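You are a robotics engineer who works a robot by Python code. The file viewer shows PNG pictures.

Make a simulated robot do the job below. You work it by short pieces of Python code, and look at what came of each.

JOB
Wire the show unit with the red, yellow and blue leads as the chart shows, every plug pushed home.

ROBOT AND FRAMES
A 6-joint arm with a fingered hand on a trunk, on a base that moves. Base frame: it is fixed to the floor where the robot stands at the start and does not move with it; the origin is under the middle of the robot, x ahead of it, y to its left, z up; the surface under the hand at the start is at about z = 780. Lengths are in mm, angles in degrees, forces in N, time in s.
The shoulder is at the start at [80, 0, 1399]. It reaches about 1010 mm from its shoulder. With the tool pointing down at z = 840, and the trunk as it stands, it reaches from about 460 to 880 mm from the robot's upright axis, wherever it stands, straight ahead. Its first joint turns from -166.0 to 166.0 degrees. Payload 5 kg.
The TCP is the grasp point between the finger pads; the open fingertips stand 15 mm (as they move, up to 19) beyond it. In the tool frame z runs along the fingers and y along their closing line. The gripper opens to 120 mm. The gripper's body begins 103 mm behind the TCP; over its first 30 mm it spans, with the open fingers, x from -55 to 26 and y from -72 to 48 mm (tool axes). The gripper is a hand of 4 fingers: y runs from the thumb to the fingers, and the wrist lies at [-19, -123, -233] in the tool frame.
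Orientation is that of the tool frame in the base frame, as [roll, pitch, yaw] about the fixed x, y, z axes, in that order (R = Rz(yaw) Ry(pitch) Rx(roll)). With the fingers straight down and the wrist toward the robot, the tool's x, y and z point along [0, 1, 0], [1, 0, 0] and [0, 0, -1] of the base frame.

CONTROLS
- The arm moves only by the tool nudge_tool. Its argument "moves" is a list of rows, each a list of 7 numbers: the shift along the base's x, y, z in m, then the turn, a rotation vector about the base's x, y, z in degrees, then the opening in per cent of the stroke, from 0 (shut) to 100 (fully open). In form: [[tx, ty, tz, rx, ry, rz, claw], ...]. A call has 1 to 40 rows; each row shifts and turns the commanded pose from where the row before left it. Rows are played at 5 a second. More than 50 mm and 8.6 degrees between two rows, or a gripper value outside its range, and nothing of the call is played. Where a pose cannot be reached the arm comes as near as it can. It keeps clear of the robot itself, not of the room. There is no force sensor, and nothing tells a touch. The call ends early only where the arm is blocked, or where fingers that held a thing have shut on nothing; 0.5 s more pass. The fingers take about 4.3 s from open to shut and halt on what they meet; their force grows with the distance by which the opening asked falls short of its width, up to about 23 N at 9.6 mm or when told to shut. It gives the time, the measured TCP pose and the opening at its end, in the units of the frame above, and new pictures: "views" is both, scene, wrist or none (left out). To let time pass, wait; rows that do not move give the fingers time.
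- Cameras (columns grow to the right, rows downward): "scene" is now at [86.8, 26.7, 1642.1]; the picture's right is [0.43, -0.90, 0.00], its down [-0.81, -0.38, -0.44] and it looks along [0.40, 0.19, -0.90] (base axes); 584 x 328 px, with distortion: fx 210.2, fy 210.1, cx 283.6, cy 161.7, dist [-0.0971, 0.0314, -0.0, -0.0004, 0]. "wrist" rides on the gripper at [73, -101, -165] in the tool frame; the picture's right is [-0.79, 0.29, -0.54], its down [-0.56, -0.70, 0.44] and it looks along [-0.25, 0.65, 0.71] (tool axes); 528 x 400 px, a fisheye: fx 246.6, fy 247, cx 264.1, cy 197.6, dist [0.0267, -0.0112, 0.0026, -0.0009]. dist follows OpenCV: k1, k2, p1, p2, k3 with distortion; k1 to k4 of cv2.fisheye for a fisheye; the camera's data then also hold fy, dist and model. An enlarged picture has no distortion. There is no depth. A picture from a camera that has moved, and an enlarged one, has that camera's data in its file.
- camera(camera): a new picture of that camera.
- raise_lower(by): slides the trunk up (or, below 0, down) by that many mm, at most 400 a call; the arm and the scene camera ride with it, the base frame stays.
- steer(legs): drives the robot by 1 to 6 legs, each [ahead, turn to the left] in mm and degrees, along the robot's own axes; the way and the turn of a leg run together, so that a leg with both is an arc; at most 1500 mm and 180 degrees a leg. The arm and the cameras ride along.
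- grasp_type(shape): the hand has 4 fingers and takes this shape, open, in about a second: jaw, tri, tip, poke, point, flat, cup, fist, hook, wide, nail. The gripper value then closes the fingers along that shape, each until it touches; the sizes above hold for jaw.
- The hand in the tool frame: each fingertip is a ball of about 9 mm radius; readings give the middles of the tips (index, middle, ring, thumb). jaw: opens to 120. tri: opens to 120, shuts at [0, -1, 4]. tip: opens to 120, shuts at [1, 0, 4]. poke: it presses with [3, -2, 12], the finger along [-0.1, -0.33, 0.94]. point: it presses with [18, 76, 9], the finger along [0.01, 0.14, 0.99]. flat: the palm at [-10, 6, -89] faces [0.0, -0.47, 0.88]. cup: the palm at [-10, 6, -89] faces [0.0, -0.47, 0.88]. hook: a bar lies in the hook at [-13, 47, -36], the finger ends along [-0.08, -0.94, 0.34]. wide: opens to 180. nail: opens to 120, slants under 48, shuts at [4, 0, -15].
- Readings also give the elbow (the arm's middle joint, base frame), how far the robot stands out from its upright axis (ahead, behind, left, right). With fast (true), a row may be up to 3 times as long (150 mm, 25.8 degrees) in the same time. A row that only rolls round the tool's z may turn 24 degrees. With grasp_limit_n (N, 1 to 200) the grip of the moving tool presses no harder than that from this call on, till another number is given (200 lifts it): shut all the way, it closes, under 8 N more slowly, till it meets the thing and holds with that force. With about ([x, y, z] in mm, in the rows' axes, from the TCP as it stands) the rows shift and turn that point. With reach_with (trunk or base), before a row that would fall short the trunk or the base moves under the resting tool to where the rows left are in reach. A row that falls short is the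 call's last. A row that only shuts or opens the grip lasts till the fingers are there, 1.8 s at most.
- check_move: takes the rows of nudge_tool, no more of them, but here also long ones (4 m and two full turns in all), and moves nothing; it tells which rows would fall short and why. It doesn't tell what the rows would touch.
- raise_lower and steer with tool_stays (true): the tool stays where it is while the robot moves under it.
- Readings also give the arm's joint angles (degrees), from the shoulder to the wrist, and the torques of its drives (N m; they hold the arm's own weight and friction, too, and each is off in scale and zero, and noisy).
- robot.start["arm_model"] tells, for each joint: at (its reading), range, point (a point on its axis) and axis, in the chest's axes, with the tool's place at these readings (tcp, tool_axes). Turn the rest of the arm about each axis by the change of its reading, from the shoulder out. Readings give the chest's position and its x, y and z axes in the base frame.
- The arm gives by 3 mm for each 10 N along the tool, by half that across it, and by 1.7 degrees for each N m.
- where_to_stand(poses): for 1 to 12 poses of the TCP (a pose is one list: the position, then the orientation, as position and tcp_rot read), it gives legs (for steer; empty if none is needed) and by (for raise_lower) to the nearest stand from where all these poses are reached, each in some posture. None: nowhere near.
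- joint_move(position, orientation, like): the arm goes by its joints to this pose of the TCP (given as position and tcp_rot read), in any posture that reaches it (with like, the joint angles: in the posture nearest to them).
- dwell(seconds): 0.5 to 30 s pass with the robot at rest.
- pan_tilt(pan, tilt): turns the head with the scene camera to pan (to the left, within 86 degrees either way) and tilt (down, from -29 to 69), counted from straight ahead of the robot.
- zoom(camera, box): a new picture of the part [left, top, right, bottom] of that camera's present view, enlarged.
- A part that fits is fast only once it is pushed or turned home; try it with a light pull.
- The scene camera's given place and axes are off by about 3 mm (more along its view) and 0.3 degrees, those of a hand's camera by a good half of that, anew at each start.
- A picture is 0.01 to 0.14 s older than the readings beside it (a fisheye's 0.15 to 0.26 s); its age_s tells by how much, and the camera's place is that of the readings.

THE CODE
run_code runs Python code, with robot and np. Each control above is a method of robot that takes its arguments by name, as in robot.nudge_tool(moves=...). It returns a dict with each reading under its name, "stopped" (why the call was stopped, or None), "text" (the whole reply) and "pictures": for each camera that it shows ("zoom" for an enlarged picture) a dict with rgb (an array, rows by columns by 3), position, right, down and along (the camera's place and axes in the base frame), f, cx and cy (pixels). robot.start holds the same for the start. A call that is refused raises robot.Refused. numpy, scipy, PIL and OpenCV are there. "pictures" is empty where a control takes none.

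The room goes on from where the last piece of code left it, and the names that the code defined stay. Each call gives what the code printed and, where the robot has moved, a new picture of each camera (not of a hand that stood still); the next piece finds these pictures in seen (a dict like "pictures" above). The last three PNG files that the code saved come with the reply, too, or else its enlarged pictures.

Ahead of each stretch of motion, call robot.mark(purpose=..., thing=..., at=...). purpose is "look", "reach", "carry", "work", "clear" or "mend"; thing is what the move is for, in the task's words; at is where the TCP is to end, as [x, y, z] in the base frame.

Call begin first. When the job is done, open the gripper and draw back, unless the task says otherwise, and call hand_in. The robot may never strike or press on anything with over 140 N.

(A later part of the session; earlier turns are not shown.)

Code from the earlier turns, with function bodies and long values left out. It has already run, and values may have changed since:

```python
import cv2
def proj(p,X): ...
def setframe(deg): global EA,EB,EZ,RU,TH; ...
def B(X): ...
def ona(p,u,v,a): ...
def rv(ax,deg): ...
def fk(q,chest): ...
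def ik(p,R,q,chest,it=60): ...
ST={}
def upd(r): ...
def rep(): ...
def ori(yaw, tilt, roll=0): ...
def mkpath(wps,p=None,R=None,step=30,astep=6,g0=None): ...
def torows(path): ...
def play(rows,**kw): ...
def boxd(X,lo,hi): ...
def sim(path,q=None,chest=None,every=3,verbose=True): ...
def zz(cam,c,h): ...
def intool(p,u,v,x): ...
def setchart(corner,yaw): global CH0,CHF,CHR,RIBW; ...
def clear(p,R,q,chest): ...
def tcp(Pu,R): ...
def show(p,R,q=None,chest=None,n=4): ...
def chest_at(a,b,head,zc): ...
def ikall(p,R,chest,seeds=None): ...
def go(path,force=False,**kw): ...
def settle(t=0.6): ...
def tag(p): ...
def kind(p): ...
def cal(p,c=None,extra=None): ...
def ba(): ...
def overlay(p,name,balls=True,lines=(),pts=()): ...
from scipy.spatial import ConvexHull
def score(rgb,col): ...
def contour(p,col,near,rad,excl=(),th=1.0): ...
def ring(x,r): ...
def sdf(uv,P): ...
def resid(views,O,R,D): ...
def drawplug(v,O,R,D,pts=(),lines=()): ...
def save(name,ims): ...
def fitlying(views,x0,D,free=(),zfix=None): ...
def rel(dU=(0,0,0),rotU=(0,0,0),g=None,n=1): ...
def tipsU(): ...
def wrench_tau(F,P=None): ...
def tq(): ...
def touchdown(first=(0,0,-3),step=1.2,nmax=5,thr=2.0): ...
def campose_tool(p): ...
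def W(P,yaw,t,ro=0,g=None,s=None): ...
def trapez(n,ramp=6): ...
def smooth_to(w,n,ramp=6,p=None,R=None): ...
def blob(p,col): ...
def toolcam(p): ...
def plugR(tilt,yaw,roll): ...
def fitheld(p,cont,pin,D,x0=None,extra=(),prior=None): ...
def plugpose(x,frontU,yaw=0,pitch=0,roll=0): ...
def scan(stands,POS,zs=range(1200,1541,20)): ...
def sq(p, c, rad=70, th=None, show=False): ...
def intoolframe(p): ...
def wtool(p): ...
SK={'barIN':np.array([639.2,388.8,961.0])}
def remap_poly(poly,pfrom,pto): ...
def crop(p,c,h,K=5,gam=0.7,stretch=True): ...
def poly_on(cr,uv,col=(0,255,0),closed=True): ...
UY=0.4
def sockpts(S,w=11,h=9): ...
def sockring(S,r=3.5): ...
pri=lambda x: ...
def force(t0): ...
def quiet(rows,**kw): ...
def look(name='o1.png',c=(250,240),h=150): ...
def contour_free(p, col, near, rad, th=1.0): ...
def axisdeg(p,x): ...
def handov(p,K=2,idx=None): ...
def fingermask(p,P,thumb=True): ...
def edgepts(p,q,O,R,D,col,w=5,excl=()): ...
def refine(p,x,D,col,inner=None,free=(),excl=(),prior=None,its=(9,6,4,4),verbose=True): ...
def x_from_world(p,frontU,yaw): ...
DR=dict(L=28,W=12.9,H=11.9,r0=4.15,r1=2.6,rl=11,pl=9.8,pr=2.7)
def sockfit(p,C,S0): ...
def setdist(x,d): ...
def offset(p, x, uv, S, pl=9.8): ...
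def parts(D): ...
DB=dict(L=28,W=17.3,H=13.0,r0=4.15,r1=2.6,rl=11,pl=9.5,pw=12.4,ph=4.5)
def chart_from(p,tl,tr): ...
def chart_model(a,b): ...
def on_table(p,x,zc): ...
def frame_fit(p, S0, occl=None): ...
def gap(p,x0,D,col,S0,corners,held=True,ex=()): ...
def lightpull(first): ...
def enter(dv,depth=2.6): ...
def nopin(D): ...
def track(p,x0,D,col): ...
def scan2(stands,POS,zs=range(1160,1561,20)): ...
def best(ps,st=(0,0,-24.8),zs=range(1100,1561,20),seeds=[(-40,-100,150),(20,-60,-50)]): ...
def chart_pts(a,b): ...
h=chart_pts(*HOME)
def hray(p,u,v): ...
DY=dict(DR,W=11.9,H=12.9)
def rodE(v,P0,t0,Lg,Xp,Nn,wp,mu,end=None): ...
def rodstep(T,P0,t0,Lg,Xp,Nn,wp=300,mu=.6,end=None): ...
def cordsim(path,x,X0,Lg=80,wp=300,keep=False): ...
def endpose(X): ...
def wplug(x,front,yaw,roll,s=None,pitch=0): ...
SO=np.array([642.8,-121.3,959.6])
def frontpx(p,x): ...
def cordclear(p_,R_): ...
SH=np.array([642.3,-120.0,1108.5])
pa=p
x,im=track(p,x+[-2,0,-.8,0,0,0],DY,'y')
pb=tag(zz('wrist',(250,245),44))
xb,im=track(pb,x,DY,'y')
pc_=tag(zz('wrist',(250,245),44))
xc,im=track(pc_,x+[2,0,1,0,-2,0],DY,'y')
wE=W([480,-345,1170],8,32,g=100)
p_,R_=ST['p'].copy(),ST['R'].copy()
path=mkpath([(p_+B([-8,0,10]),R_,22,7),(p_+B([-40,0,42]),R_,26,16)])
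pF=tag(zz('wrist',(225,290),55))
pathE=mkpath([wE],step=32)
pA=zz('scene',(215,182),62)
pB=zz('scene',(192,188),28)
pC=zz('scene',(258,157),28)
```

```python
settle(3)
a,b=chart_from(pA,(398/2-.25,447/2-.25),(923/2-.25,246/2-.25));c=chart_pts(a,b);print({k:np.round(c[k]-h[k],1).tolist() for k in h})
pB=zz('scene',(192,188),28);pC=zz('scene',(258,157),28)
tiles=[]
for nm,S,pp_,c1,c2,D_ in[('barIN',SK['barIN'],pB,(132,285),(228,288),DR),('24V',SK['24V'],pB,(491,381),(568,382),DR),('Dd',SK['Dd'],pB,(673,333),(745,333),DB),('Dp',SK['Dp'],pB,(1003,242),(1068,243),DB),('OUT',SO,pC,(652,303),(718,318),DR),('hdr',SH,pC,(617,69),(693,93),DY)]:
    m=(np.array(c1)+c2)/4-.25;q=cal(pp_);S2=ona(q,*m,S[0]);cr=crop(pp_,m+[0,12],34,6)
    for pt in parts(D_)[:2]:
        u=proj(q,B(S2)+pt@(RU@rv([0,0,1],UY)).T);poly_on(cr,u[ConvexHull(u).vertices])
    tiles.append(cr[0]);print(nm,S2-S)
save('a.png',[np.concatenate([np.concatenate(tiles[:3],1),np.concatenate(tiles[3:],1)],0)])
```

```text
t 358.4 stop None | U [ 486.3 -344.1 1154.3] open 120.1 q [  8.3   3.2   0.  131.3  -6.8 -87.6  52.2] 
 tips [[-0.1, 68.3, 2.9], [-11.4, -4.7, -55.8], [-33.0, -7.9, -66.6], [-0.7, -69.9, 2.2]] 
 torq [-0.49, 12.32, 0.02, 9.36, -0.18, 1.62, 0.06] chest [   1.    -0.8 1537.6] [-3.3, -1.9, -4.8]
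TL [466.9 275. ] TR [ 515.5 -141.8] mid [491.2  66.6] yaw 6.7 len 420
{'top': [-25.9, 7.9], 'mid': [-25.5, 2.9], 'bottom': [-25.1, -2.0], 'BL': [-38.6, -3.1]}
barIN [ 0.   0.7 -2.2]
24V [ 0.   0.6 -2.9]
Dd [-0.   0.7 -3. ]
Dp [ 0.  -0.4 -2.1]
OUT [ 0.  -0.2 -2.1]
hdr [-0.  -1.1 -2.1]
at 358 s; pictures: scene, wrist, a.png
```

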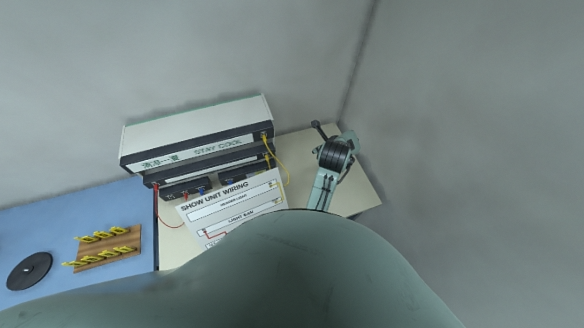

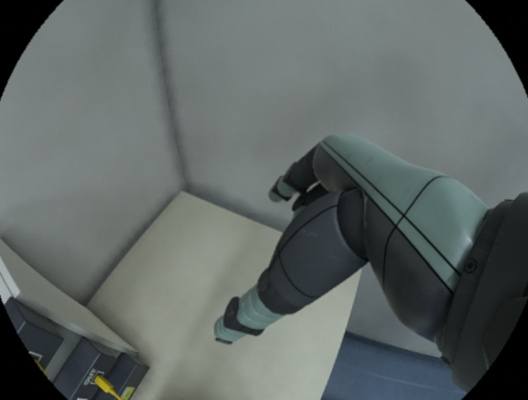

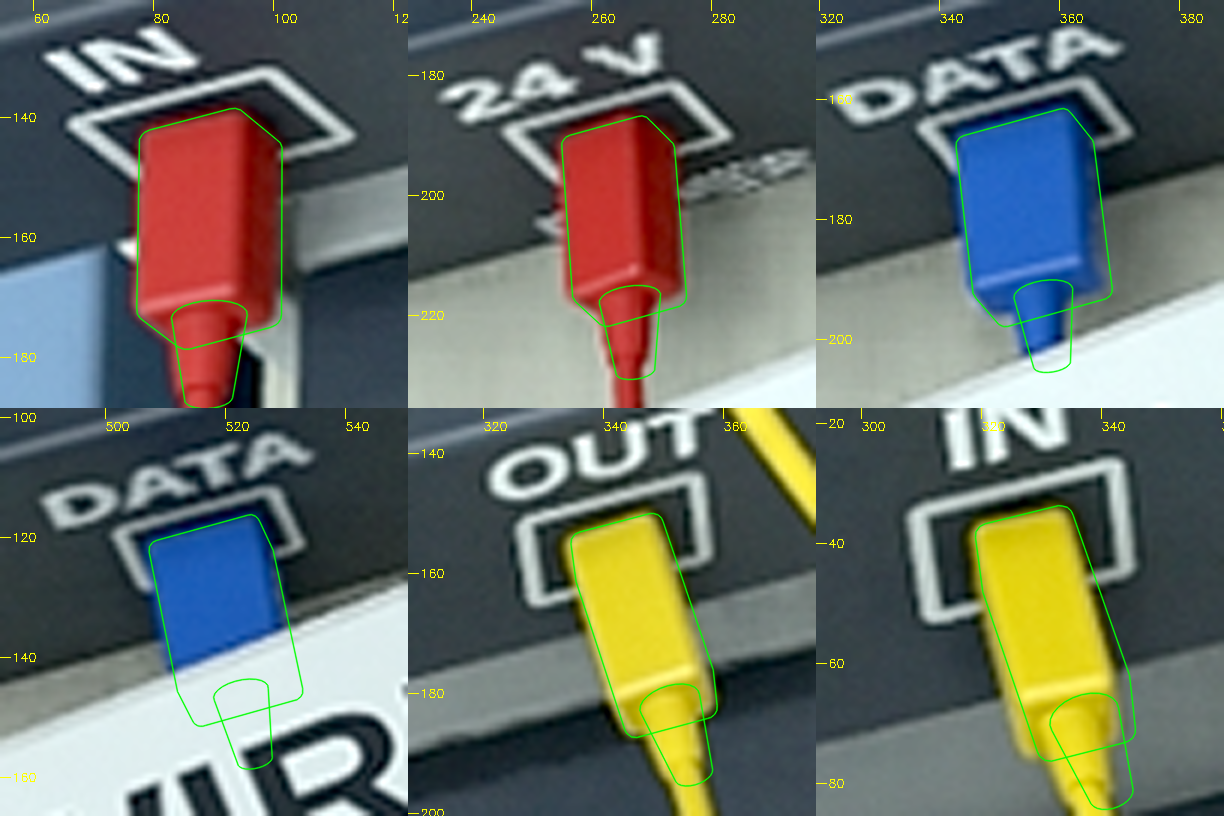

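Request:
hand_in()

```text
Handed in.
```

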